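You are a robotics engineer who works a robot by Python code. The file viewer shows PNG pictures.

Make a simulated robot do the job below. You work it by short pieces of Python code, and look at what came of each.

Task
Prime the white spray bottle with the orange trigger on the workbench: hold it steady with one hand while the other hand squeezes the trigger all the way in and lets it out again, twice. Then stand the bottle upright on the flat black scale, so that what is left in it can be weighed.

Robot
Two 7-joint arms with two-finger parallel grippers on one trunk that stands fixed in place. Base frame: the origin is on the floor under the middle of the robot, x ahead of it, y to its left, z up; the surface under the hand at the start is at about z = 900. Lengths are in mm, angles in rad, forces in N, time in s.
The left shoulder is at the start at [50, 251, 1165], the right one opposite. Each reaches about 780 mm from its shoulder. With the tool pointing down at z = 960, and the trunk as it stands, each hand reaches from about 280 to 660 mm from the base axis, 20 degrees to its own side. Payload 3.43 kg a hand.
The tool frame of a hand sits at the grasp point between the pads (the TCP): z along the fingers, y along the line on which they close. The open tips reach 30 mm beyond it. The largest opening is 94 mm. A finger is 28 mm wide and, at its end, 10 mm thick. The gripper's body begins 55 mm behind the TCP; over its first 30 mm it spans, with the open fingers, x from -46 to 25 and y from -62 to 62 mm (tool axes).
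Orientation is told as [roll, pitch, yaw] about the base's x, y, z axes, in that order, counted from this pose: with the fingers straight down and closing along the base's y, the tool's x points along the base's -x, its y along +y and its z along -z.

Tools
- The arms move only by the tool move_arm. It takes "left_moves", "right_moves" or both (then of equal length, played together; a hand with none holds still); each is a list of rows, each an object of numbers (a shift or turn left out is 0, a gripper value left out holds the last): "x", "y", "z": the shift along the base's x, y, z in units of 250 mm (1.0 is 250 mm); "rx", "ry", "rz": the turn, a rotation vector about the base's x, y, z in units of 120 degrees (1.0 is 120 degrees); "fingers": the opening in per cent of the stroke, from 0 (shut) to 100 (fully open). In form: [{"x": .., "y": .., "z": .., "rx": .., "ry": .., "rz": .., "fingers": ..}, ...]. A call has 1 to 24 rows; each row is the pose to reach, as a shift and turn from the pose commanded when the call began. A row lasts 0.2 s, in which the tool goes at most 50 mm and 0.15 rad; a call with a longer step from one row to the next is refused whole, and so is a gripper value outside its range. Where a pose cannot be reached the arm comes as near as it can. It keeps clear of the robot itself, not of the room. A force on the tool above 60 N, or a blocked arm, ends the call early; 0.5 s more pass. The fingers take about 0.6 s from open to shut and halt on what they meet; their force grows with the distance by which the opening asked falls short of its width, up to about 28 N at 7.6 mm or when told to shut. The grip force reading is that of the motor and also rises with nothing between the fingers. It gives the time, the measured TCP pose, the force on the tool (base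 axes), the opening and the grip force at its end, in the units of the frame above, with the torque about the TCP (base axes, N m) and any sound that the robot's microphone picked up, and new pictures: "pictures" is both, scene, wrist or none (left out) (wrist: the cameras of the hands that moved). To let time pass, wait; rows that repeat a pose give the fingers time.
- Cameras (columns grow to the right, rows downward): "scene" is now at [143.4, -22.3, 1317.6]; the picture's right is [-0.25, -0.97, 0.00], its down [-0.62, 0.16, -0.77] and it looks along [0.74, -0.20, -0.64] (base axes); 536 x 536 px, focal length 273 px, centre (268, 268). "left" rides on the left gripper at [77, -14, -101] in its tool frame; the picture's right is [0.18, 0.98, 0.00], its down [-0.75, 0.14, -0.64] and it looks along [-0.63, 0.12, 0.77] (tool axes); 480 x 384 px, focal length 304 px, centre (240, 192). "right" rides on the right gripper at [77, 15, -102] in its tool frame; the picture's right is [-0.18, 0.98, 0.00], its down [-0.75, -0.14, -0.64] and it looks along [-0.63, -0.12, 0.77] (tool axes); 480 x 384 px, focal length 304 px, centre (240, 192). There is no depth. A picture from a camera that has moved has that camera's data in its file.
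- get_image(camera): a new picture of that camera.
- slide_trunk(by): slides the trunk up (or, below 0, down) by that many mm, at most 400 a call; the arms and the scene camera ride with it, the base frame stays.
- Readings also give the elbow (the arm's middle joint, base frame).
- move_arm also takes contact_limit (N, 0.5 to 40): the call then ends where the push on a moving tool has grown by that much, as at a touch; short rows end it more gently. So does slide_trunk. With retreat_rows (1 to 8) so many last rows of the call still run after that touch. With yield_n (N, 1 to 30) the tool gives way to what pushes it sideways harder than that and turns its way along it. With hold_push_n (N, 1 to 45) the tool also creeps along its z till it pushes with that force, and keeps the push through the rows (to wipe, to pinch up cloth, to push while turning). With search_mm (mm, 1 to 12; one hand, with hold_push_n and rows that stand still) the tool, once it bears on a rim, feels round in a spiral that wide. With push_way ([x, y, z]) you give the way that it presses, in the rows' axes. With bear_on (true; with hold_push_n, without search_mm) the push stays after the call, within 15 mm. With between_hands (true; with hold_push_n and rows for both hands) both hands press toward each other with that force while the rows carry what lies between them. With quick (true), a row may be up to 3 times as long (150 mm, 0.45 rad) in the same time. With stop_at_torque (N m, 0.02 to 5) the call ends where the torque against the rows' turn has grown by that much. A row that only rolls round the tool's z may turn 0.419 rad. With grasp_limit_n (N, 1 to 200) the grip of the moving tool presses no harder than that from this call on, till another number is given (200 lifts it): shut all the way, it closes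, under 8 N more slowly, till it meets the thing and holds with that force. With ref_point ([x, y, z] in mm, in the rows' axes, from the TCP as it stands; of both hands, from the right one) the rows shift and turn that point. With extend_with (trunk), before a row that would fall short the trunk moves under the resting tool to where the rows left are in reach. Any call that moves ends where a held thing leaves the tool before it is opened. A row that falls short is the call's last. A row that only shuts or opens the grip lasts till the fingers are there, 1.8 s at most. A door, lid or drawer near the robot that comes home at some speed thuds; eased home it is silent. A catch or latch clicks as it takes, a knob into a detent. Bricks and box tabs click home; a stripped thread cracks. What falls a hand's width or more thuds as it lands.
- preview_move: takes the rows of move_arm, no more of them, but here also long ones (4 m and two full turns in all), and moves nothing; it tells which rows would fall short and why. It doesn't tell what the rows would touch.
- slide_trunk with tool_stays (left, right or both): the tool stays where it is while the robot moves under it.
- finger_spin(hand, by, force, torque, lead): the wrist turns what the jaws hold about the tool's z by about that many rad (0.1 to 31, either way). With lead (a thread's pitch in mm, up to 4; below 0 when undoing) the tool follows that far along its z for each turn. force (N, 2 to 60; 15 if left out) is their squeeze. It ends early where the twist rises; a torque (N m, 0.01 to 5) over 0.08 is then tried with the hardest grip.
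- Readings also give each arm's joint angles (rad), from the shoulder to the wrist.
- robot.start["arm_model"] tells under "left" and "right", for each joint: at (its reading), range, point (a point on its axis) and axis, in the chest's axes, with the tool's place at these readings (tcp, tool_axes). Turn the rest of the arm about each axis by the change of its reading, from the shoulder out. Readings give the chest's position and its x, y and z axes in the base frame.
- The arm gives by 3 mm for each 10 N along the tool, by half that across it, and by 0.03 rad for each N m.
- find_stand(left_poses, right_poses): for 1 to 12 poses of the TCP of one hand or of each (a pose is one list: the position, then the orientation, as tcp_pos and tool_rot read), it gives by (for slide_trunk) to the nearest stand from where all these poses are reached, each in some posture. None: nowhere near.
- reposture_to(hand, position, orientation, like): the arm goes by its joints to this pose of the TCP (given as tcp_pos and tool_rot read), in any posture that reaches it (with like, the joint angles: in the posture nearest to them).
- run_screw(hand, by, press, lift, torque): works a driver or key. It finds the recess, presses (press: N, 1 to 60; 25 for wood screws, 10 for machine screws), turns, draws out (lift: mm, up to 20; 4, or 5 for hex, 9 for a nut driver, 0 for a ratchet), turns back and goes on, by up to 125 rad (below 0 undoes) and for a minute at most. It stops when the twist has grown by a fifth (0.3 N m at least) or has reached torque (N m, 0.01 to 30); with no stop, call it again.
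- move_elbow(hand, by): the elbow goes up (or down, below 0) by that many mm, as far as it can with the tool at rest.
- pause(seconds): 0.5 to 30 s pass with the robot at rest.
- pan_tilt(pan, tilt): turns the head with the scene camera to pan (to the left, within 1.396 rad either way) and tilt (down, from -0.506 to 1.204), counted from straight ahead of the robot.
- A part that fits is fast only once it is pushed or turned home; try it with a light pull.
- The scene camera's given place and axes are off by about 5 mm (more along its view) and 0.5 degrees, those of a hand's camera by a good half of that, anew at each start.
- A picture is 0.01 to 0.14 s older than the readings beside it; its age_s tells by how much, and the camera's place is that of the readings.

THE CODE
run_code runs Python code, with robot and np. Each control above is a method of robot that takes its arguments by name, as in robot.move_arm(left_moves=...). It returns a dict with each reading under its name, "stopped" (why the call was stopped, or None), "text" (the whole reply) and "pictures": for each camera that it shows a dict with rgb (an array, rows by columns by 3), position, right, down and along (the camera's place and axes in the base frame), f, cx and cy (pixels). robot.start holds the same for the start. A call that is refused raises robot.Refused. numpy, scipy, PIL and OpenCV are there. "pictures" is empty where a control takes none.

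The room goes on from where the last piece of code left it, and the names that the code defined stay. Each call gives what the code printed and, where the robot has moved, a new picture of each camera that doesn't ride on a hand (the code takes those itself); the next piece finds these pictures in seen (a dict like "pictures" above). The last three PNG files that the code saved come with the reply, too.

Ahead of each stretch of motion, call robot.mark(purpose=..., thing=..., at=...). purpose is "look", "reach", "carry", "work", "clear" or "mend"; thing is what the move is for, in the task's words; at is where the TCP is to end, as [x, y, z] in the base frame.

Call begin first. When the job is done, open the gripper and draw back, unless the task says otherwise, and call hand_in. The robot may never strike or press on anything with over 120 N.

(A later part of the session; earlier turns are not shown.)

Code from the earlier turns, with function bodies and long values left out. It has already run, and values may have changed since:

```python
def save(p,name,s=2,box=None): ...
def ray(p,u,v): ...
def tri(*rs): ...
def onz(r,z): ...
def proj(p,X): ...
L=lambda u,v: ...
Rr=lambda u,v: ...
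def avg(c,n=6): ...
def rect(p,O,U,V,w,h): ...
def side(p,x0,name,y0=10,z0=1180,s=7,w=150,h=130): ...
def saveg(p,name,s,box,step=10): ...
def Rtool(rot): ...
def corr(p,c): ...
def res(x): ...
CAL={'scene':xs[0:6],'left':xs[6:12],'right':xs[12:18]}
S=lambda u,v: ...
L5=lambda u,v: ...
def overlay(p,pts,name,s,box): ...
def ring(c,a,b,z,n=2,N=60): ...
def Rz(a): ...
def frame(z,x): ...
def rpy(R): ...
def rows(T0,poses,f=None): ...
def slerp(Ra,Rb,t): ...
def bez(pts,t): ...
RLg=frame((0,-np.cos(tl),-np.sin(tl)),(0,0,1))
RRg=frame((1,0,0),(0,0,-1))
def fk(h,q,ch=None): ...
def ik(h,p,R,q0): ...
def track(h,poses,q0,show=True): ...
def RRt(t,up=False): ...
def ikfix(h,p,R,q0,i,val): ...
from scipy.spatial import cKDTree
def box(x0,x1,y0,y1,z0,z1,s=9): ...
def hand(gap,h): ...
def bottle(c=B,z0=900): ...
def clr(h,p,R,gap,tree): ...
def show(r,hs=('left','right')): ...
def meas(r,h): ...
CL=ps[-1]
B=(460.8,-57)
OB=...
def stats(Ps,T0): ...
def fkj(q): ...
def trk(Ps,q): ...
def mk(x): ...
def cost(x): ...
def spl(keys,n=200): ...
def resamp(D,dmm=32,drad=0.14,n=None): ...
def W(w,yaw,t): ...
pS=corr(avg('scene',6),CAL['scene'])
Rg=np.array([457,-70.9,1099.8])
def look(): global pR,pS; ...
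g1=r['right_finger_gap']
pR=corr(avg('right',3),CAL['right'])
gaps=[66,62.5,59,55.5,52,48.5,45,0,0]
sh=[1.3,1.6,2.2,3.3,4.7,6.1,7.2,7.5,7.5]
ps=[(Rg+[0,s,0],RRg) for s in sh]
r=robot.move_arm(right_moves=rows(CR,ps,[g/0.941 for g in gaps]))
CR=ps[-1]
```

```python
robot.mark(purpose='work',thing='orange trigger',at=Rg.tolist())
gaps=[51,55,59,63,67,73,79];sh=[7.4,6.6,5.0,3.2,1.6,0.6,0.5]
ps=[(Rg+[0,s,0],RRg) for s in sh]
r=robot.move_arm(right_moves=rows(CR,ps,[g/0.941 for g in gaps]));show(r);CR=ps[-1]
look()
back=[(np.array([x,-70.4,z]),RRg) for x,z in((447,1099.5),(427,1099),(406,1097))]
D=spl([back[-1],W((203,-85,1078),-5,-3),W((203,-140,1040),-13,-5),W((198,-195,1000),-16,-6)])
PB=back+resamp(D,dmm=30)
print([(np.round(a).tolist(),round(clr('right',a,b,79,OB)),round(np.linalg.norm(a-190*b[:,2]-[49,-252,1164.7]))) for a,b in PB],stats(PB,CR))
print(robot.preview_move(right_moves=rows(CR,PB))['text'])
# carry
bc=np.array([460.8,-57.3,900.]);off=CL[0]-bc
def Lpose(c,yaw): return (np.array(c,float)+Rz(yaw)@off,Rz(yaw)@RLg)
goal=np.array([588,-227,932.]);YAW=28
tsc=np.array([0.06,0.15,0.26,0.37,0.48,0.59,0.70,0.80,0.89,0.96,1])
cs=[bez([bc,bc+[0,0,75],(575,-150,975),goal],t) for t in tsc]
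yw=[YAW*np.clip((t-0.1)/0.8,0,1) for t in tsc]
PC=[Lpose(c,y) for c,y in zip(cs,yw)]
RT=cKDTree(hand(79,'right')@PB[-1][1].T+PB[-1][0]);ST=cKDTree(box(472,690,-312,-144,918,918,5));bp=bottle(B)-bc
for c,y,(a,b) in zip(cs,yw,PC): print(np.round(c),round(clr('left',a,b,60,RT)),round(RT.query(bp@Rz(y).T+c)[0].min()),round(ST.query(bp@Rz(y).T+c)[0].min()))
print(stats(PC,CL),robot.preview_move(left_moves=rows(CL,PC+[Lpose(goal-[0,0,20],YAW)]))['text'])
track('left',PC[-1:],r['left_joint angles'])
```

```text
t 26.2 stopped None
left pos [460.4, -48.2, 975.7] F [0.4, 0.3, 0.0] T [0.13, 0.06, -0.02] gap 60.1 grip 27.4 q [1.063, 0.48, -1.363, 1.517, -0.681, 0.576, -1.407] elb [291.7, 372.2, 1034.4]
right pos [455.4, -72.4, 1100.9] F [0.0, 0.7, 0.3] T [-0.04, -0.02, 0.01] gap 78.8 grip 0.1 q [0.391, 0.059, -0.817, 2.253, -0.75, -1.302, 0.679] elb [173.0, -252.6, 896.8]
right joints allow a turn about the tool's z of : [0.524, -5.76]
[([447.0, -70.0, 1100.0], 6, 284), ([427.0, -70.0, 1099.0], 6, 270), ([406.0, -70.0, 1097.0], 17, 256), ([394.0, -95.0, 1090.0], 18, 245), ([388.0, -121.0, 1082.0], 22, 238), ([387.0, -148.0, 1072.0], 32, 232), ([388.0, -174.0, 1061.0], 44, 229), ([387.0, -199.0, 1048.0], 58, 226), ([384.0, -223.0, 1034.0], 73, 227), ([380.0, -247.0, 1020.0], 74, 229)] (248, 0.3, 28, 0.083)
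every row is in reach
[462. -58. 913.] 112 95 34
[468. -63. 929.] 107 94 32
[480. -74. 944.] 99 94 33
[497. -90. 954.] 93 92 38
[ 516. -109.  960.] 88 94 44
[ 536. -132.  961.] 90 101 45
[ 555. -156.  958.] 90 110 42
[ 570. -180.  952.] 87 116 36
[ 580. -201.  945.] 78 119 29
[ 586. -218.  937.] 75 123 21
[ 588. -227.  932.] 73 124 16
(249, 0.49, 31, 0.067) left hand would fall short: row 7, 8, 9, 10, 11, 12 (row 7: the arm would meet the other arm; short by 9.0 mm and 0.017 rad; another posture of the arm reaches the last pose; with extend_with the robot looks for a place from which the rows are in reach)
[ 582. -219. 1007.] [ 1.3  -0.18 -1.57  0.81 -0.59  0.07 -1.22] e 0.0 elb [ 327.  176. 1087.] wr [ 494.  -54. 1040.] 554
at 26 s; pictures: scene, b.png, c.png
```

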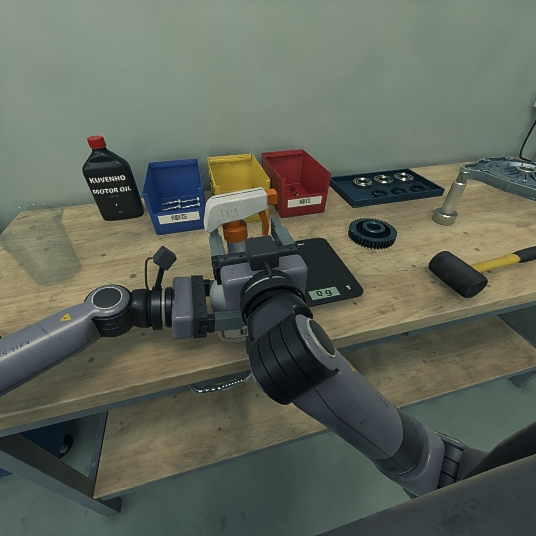

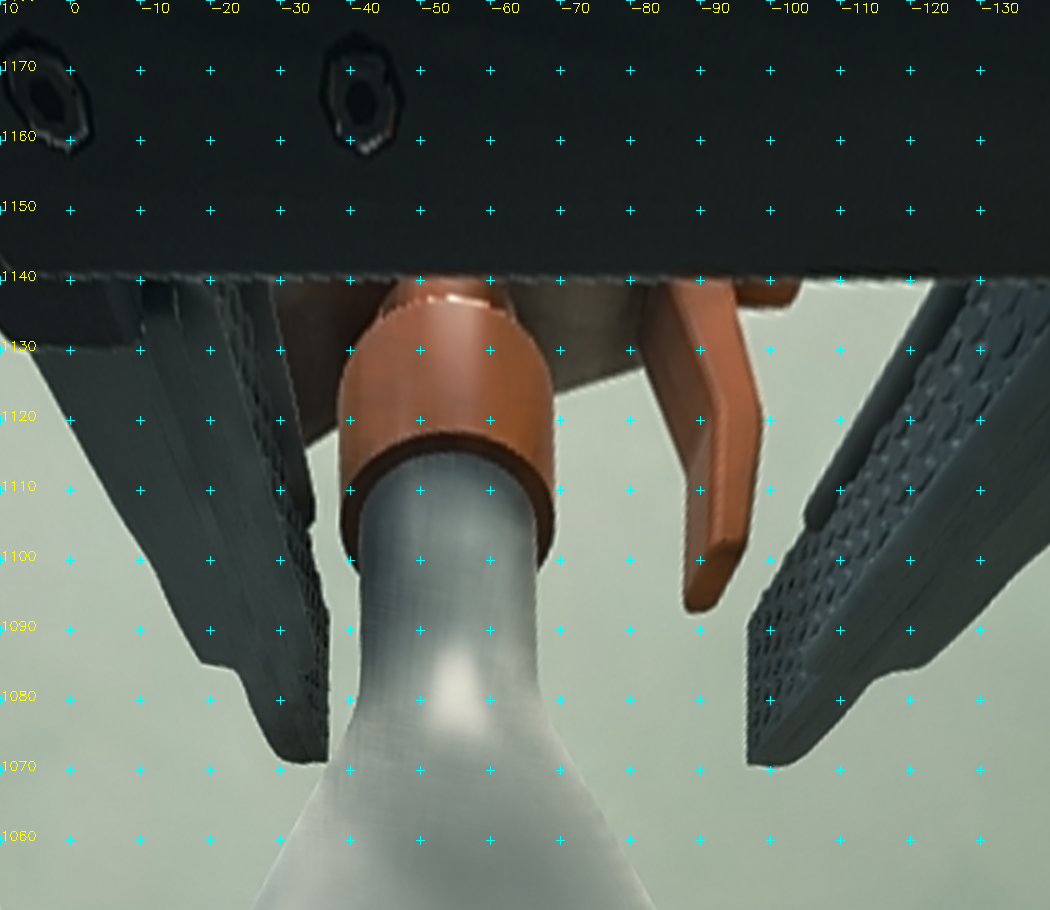

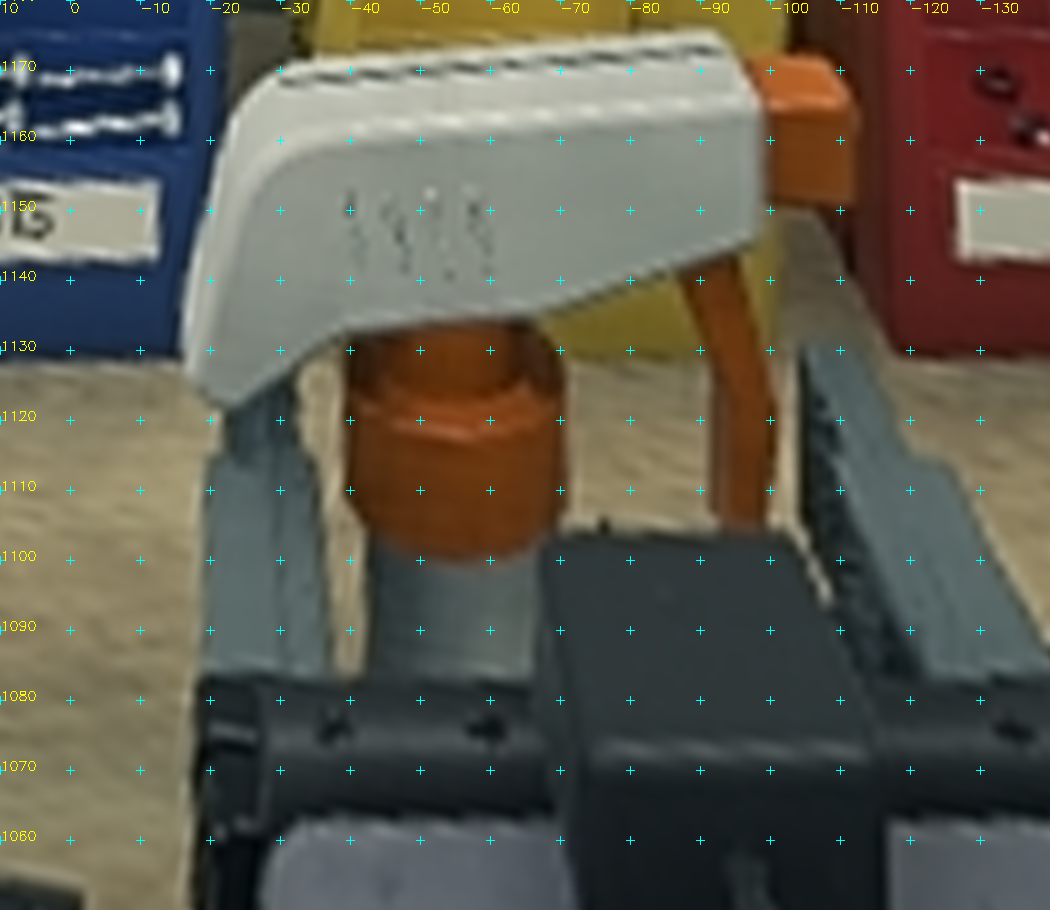

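```python
PB=[(np.array([x,y,z]),RRg) for x,y,z in((446,-69.8,1099.3),(425,-69.5,1098.5),(404,-70,1097))]+[(np.array([392,-88,1091.]),PB[3][1]),(np.array([387,-118,1082.]),PB[4][1])]+PB[5:]
txt=robot.preview_move(right_moves=rows(CR,PB))['text'];print(txt);assert txt.startswith('every')
robot.mark(purpose='clear',thing='orange trigger',at=PB[-1][0].tolist())
r=robot.move_arm(right_moves=rows(CR,PB,[84]*6+[100]*(len(PB)-6)));show(r);CR=PB[-1]
print(robot.preview_move(left_moves=rows(CL,PC+[Lpose(goal-[0,0,20],YAW)]))['text'])
pS=corr(avg('scene',5),CAL['scene']);save(pS,'a.png',4,(150,160,400,400))
pL=corr(avg('left',3),CAL['left']);pL_held=pL;save(pL,'b.png',2)
```

```text
every row is in reach
t 29.3 stopped None
left pos [460.5, -47.9, 975.6] F [1.0, 0.8, -0.2] T [0.18, 0.06, -0.01] gap 60.1 grip 27.4 q [1.065, 0.482, -1.365, 1.517, -0.681, 0.576, -1.405] elb [290.0, 370.6, 1038.5]
right pos [380.0, -249.0, 1018.2] F [0.1, 0.2, 0.9] T [0.01, 0.03, 0.0] gap 93.7 grip 0.1 q [-0.016, 0.752, -0.789, 2.478, -1.114, -1.356, 1.314] elb [60.4, -442.7, 936.0]
right joints allow a turn about the tool's z of : [2.094, -4.538]
every row is in reach
at 29 s; pictures: scene, a.png, b.png
```

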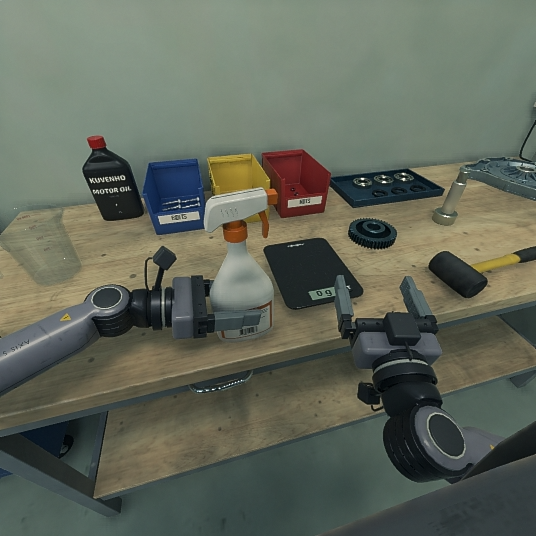

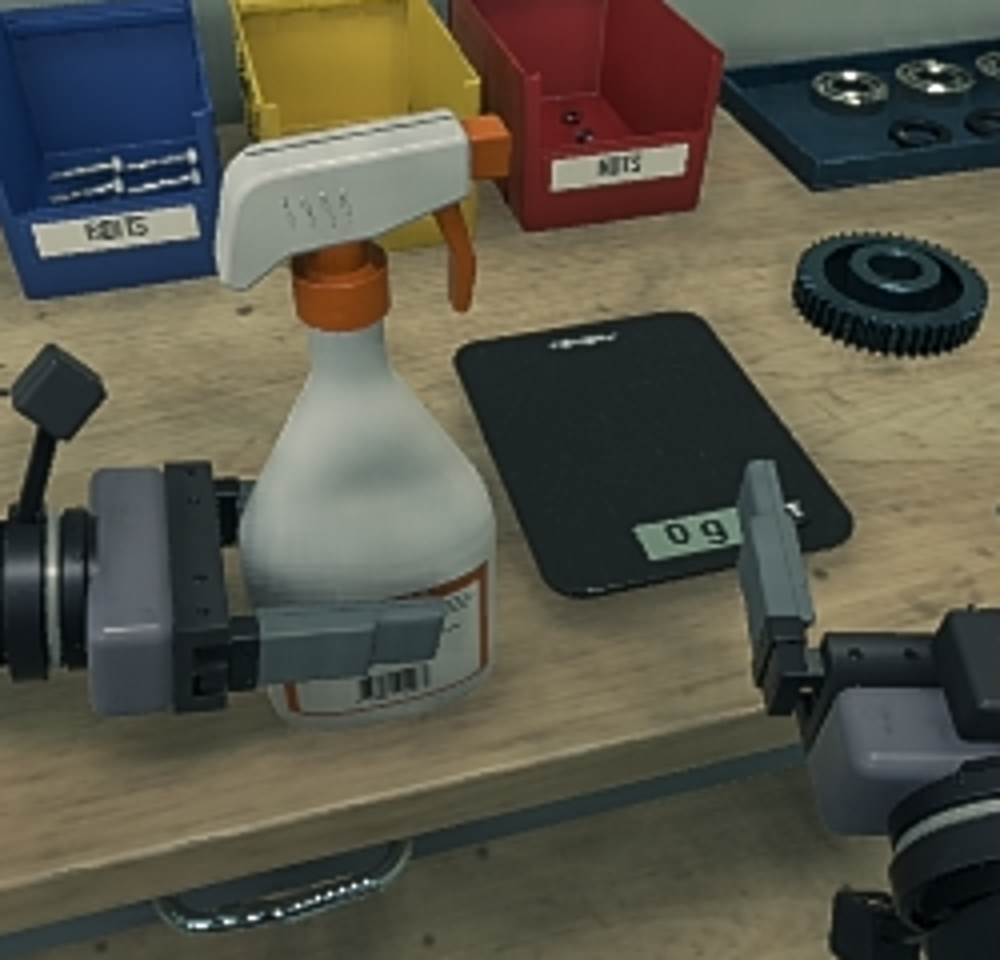

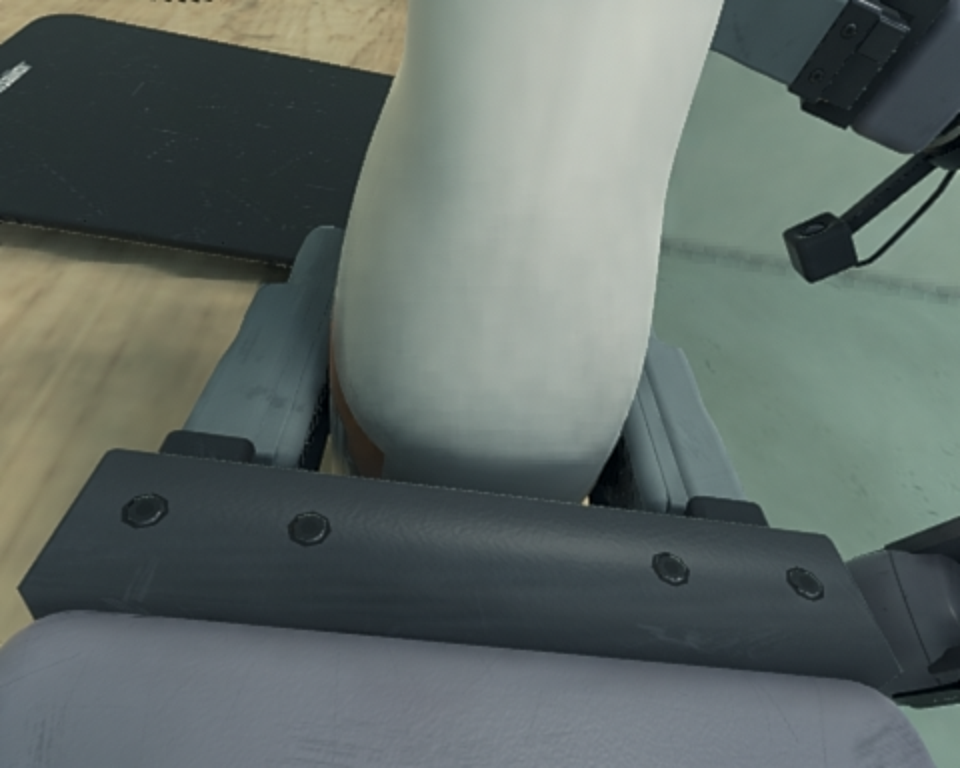

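```python
robot.mark(purpose='carry',thing='white spray bottle',at=Lpose(goal-[0,0,15],YAW)[0].tolist())
r=robot.move_arm(left_moves=rows(CL,PC));show(r,['left']);CL=PC[-1];print(CL,meas(r,'left'))
pS=corr(avg('scene',5),CAL['scene'])
mod=(np.array(ring(B,53,30,903,2.8)+ring(B,16,16,1106)+ring(B,16,16,1124))-bc)@Rz(YAW).T
overlay(pS,mod+goal,'a.png',4,(200,110,420,350))
pL=corr(avg('left',3),CAL['left']);save(pL,'b.png',2)
```

```text
t 31.9 stopped None
left pos [583.3, -218.6, 1007.8] F [0.0, -0.3, -8.2] T [0.08, 0.0, -0.02] gap 60.1 grip 26.9 q [1.295, -0.182, -1.559, 0.819, -0.798, 0.073, -1.031] elb [329.4, 176.1, 1083.0]
left joints allow a turn about the tool's z of : [2.269, -5.76]
(array([ 582.31, -219.49, 1007.  ]), array([[ 0.08, -0.88,  0.46],
       [-0.15, -0.47, -0.87],
       [ 0.98,  0.  , -0.17]])) (array([ 583.3, -218.6, 1007.8]), array([[ 0.08, -0.88,  0.46],
       [-0.16, -0.47, -0.87],
       [ 0.98, -0.  , -0.18]]))
at 32 s; pictures: scene, a.png, b.png
```

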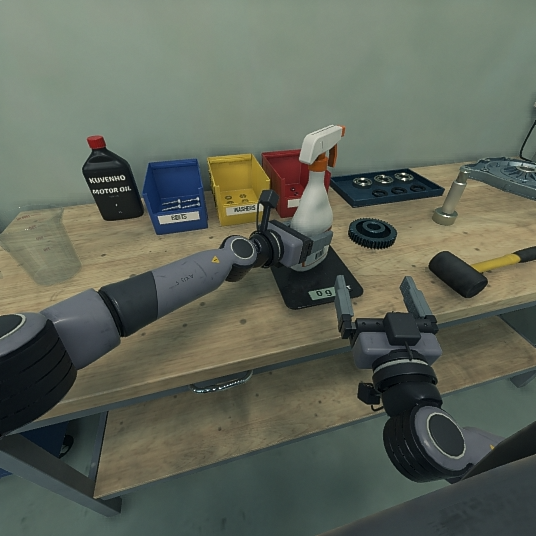

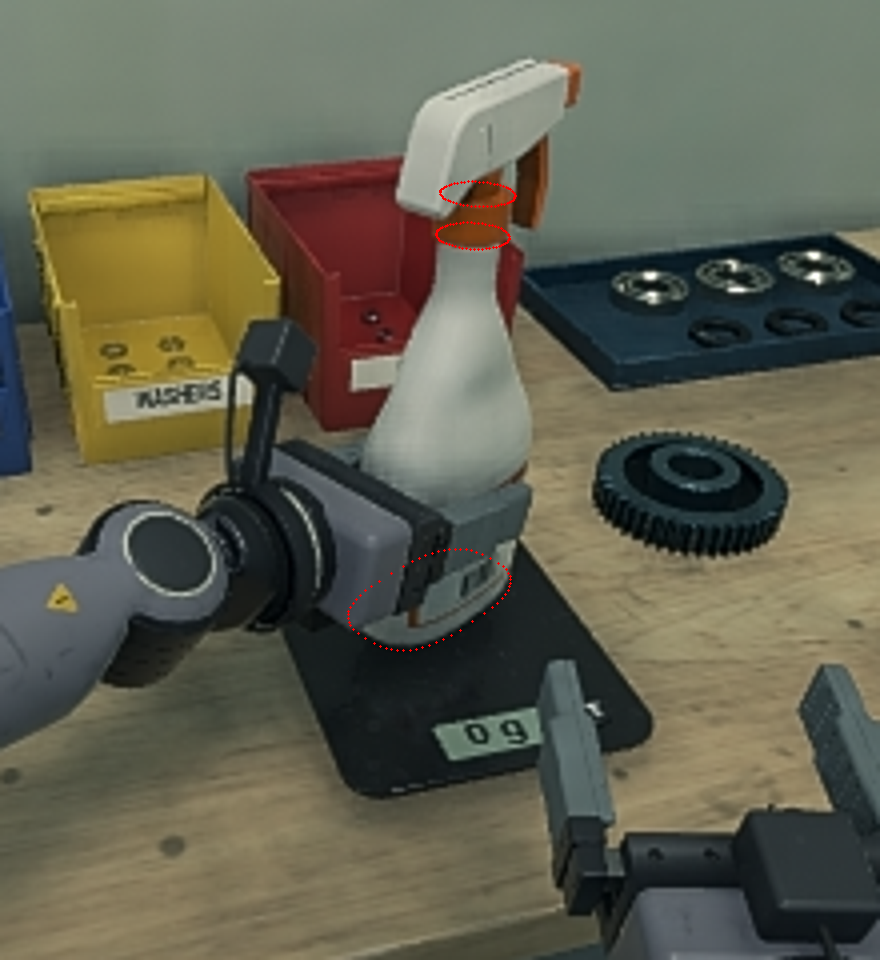

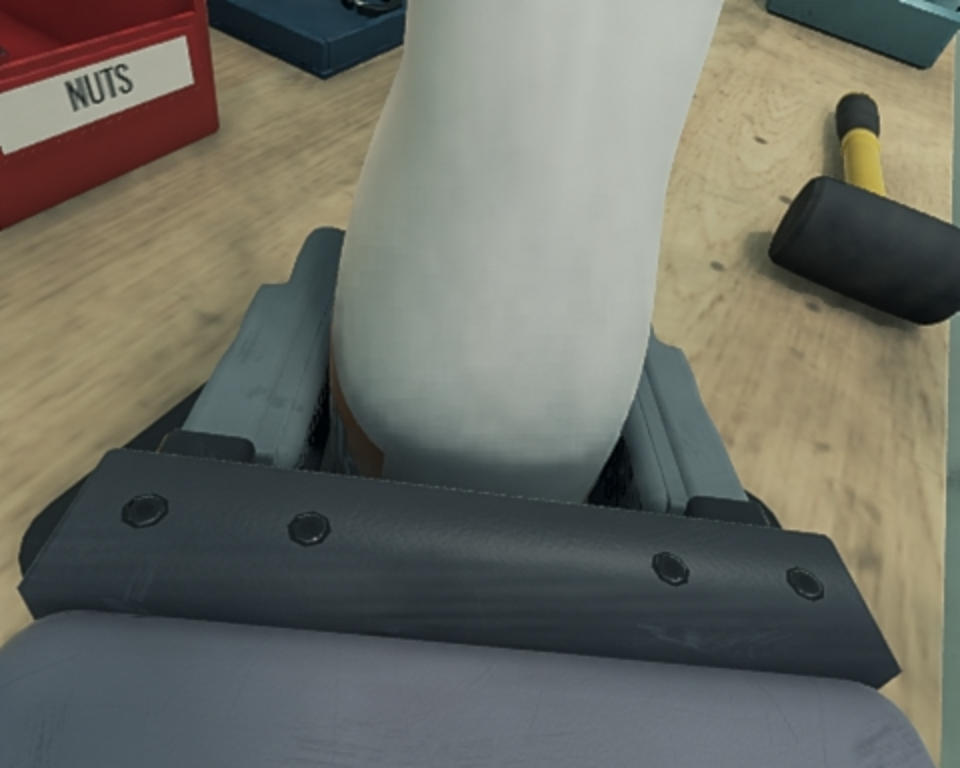

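```python
ps=[(CL[0]-[0,0,d],CL[1]) for d in (4,8,11,13,15,17,19,21,23)]
r=robot.move_arm(left_moves=rows(CL,ps),contact_limit=5);show(r,['left']);print(meas(r,'left'))
pS=corr(avg('scene',5),CAL['scene']);save(pS,'a.png',4,(200,110,420,350))
```

```text
t 33.9 stopped stopped in row 8 (left hand): the force on the tool changed by as much as was asked; the commanded pose now lies on the row's line, as far along as the tool got
left pos [582.7, -217.9, 993.3] F [-0.5, -0.4, -4.1] T [0.07, 0.06, 0.03] gap 60.1 grip 27.1 q [1.236, -0.192, -1.494, 0.789, -0.829, 0.099, -1.094] elb [325.3, 176.1, 1072.6]
left joints allow a turn about the tool's z of : [2.269, -5.76]
stopped in row 8 (left hand) : the force on the tool changed by as much as was asked; the commanded pose now lies on the row's line, as far along as the tool got
(array([ 582.7, -217.9,  993.3]), array([[ 0.08, -0.88,  0.46],
       [-0.16, -0.47, -0.87],
       [ 0.98, -0.  , -0.18]]))
at 34 s; pictures: scene, a.png
```

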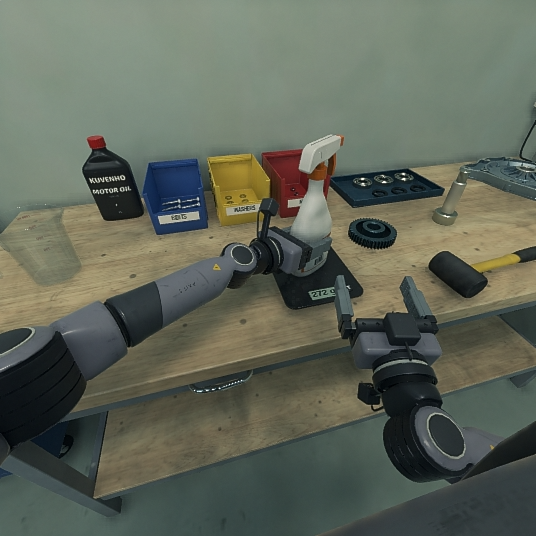

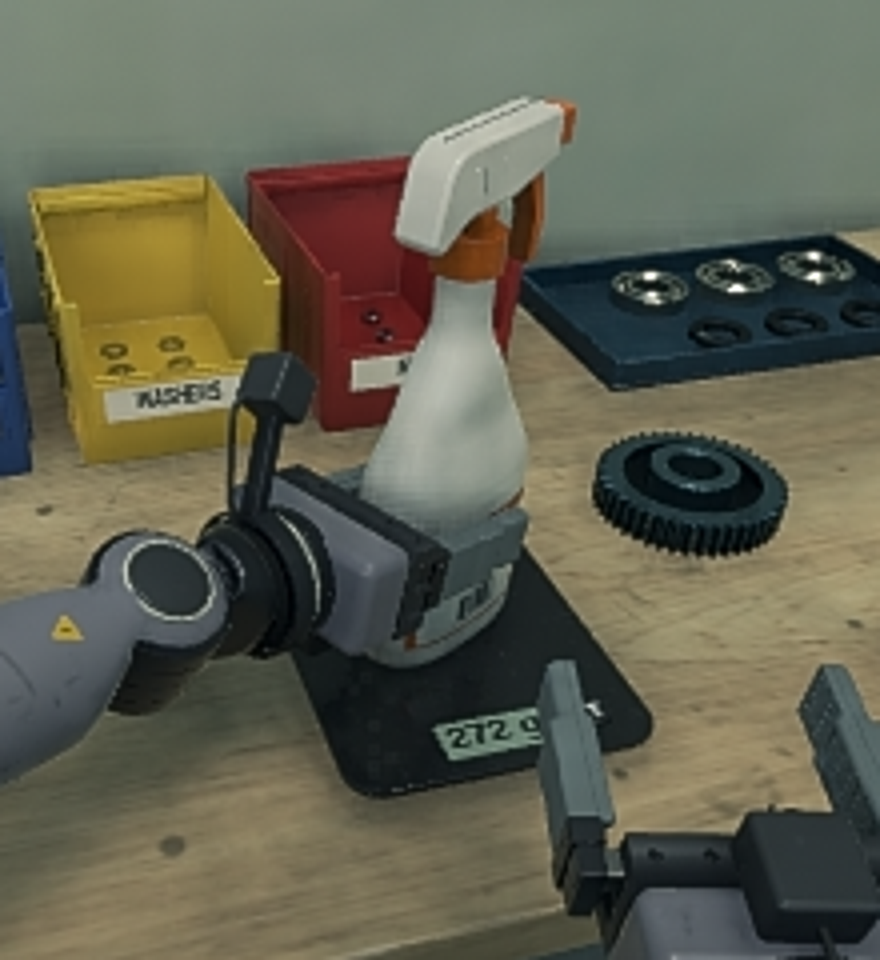

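```python
CL=(np.array([CL[0][0],CL[0][1],993.]),CL[1])
p0=CL[0]-[0,0,1.2];zt=CL[1][:,2]
end=p0-zt*165+[0,0,8]
robot.mark(purpose='clear',thing='white spray bottle',at=end.tolist())
r=robot.move_arm(left_moves=rows(CL,[(p0,CL[1])]*3,[0,68,100]));show(r,['left']);CL=(p0,CL[1])
assert r['left_finger_gap']>88 and r['stopped'] is None
ps=[(p0+(end-p0)*t,CL[1]) for t in (0.08,0.24,0.45,0.67,0.87,1)]
txt=robot.preview_move(left_moves=rows(CL,ps))['text'];print(txt);assert txt.startswith('every')
r=robot.move_arm(left_moves=rows(CL,ps));show(r);CL=ps[-1]
pS=corr(avg('scene',5),CAL['scene']);save(pS,'a.png',4,(200,110,420,350))
pL=corr(avg('left',3),CAL['left']);save(pL,'b.png',2)
```

```text
t 35.5 stopped None
left pos [583.0, -218.6, 991.4] F [0.3, 0.1, 0.8] T [0.01, -0.02, -0.03] gap 94.0 grip 0.1 q [1.229, -0.195, -1.491, 0.784, -0.833, 0.099, -1.098] elb [322.3, 175.3, 1067.3]
left_mean force : [0.26, 0.23, -0.09]
right_mean force : [0.0, 0.07, 0.17]
left joints allow a turn about the tool's z of : [2.094, -5.76]
every row is in reach
t 37.1 stopped None
left pos [505.8, -76.1, 1027.9] F [0.3, -0.2, 0.2] T [0.02, 0.02, -0.01] gap 94.0 grip 0.0 q [1.573, 0.391, -1.915, 1.707, -0.602, -0.286, -0.955] elb [331.7, 345.3, 1159.3]
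right pos [379.6, -249.0, 1018.3] F [-0.5, 0.6, 0.6] T [0.0, 0.0, 0.0] gap 93.7 grip 0.2 q [-0.017, 0.752, -0.789, 2.478, -1.114, -1.354, 1.314] elb [60.4, -442.7, 936.0]
left joints allow a turn about the tool's z of : [2.967, -6.283]
at 37 s; pictures: scene, a.png, b.png
```

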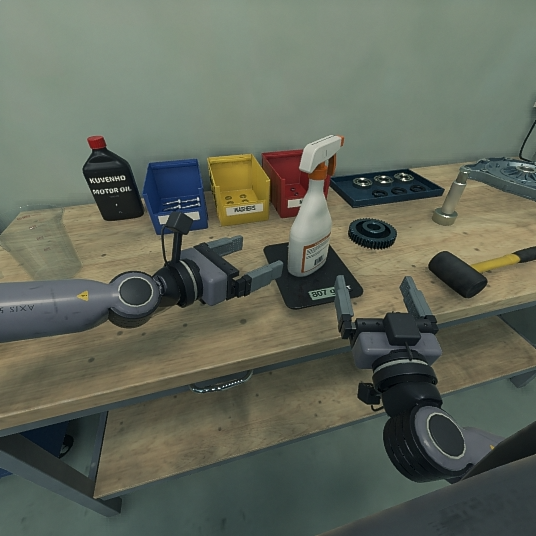

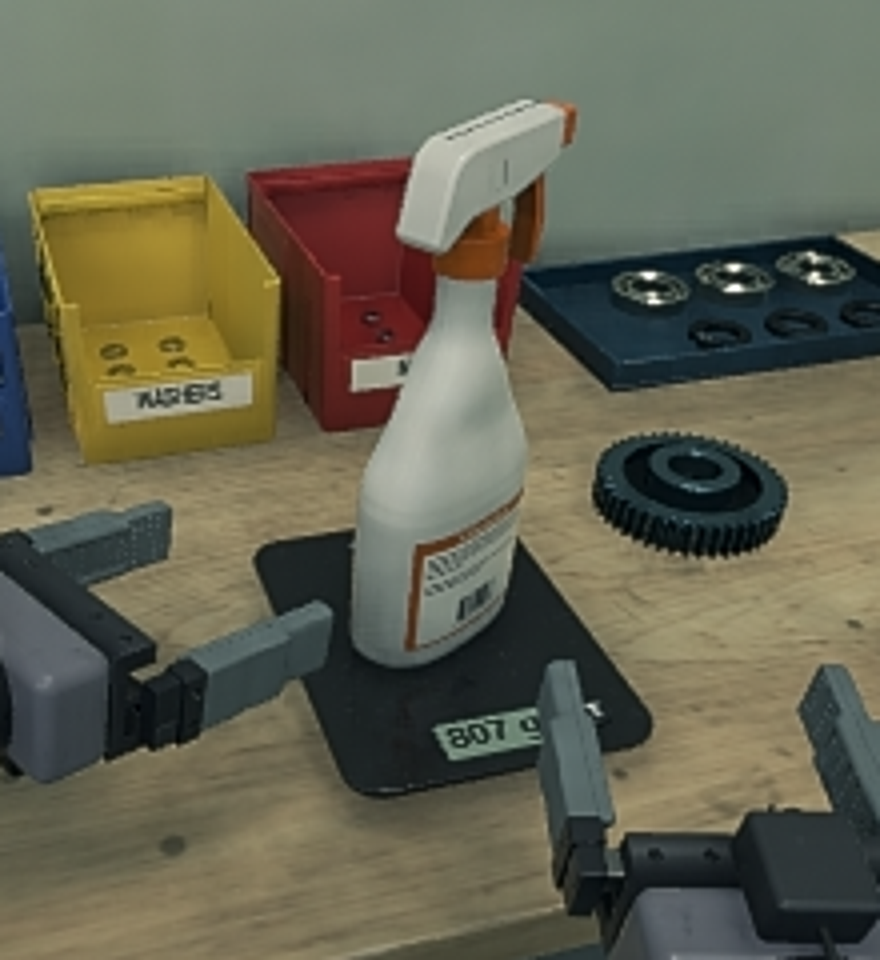

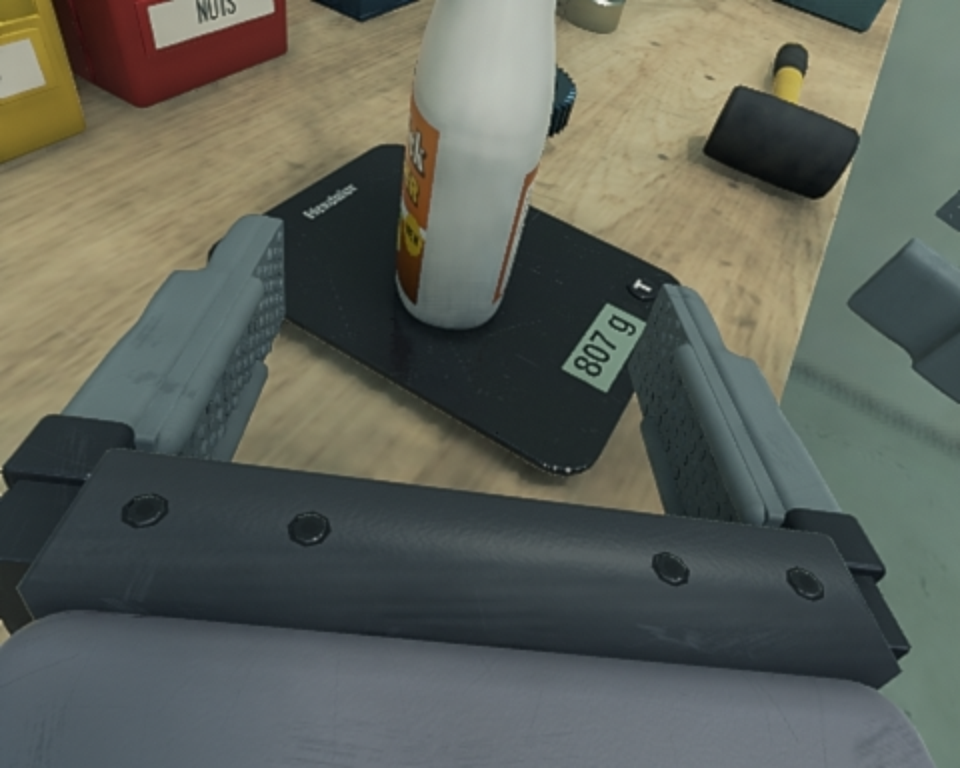

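Request:
hand_in()

```text
Handed in.
```

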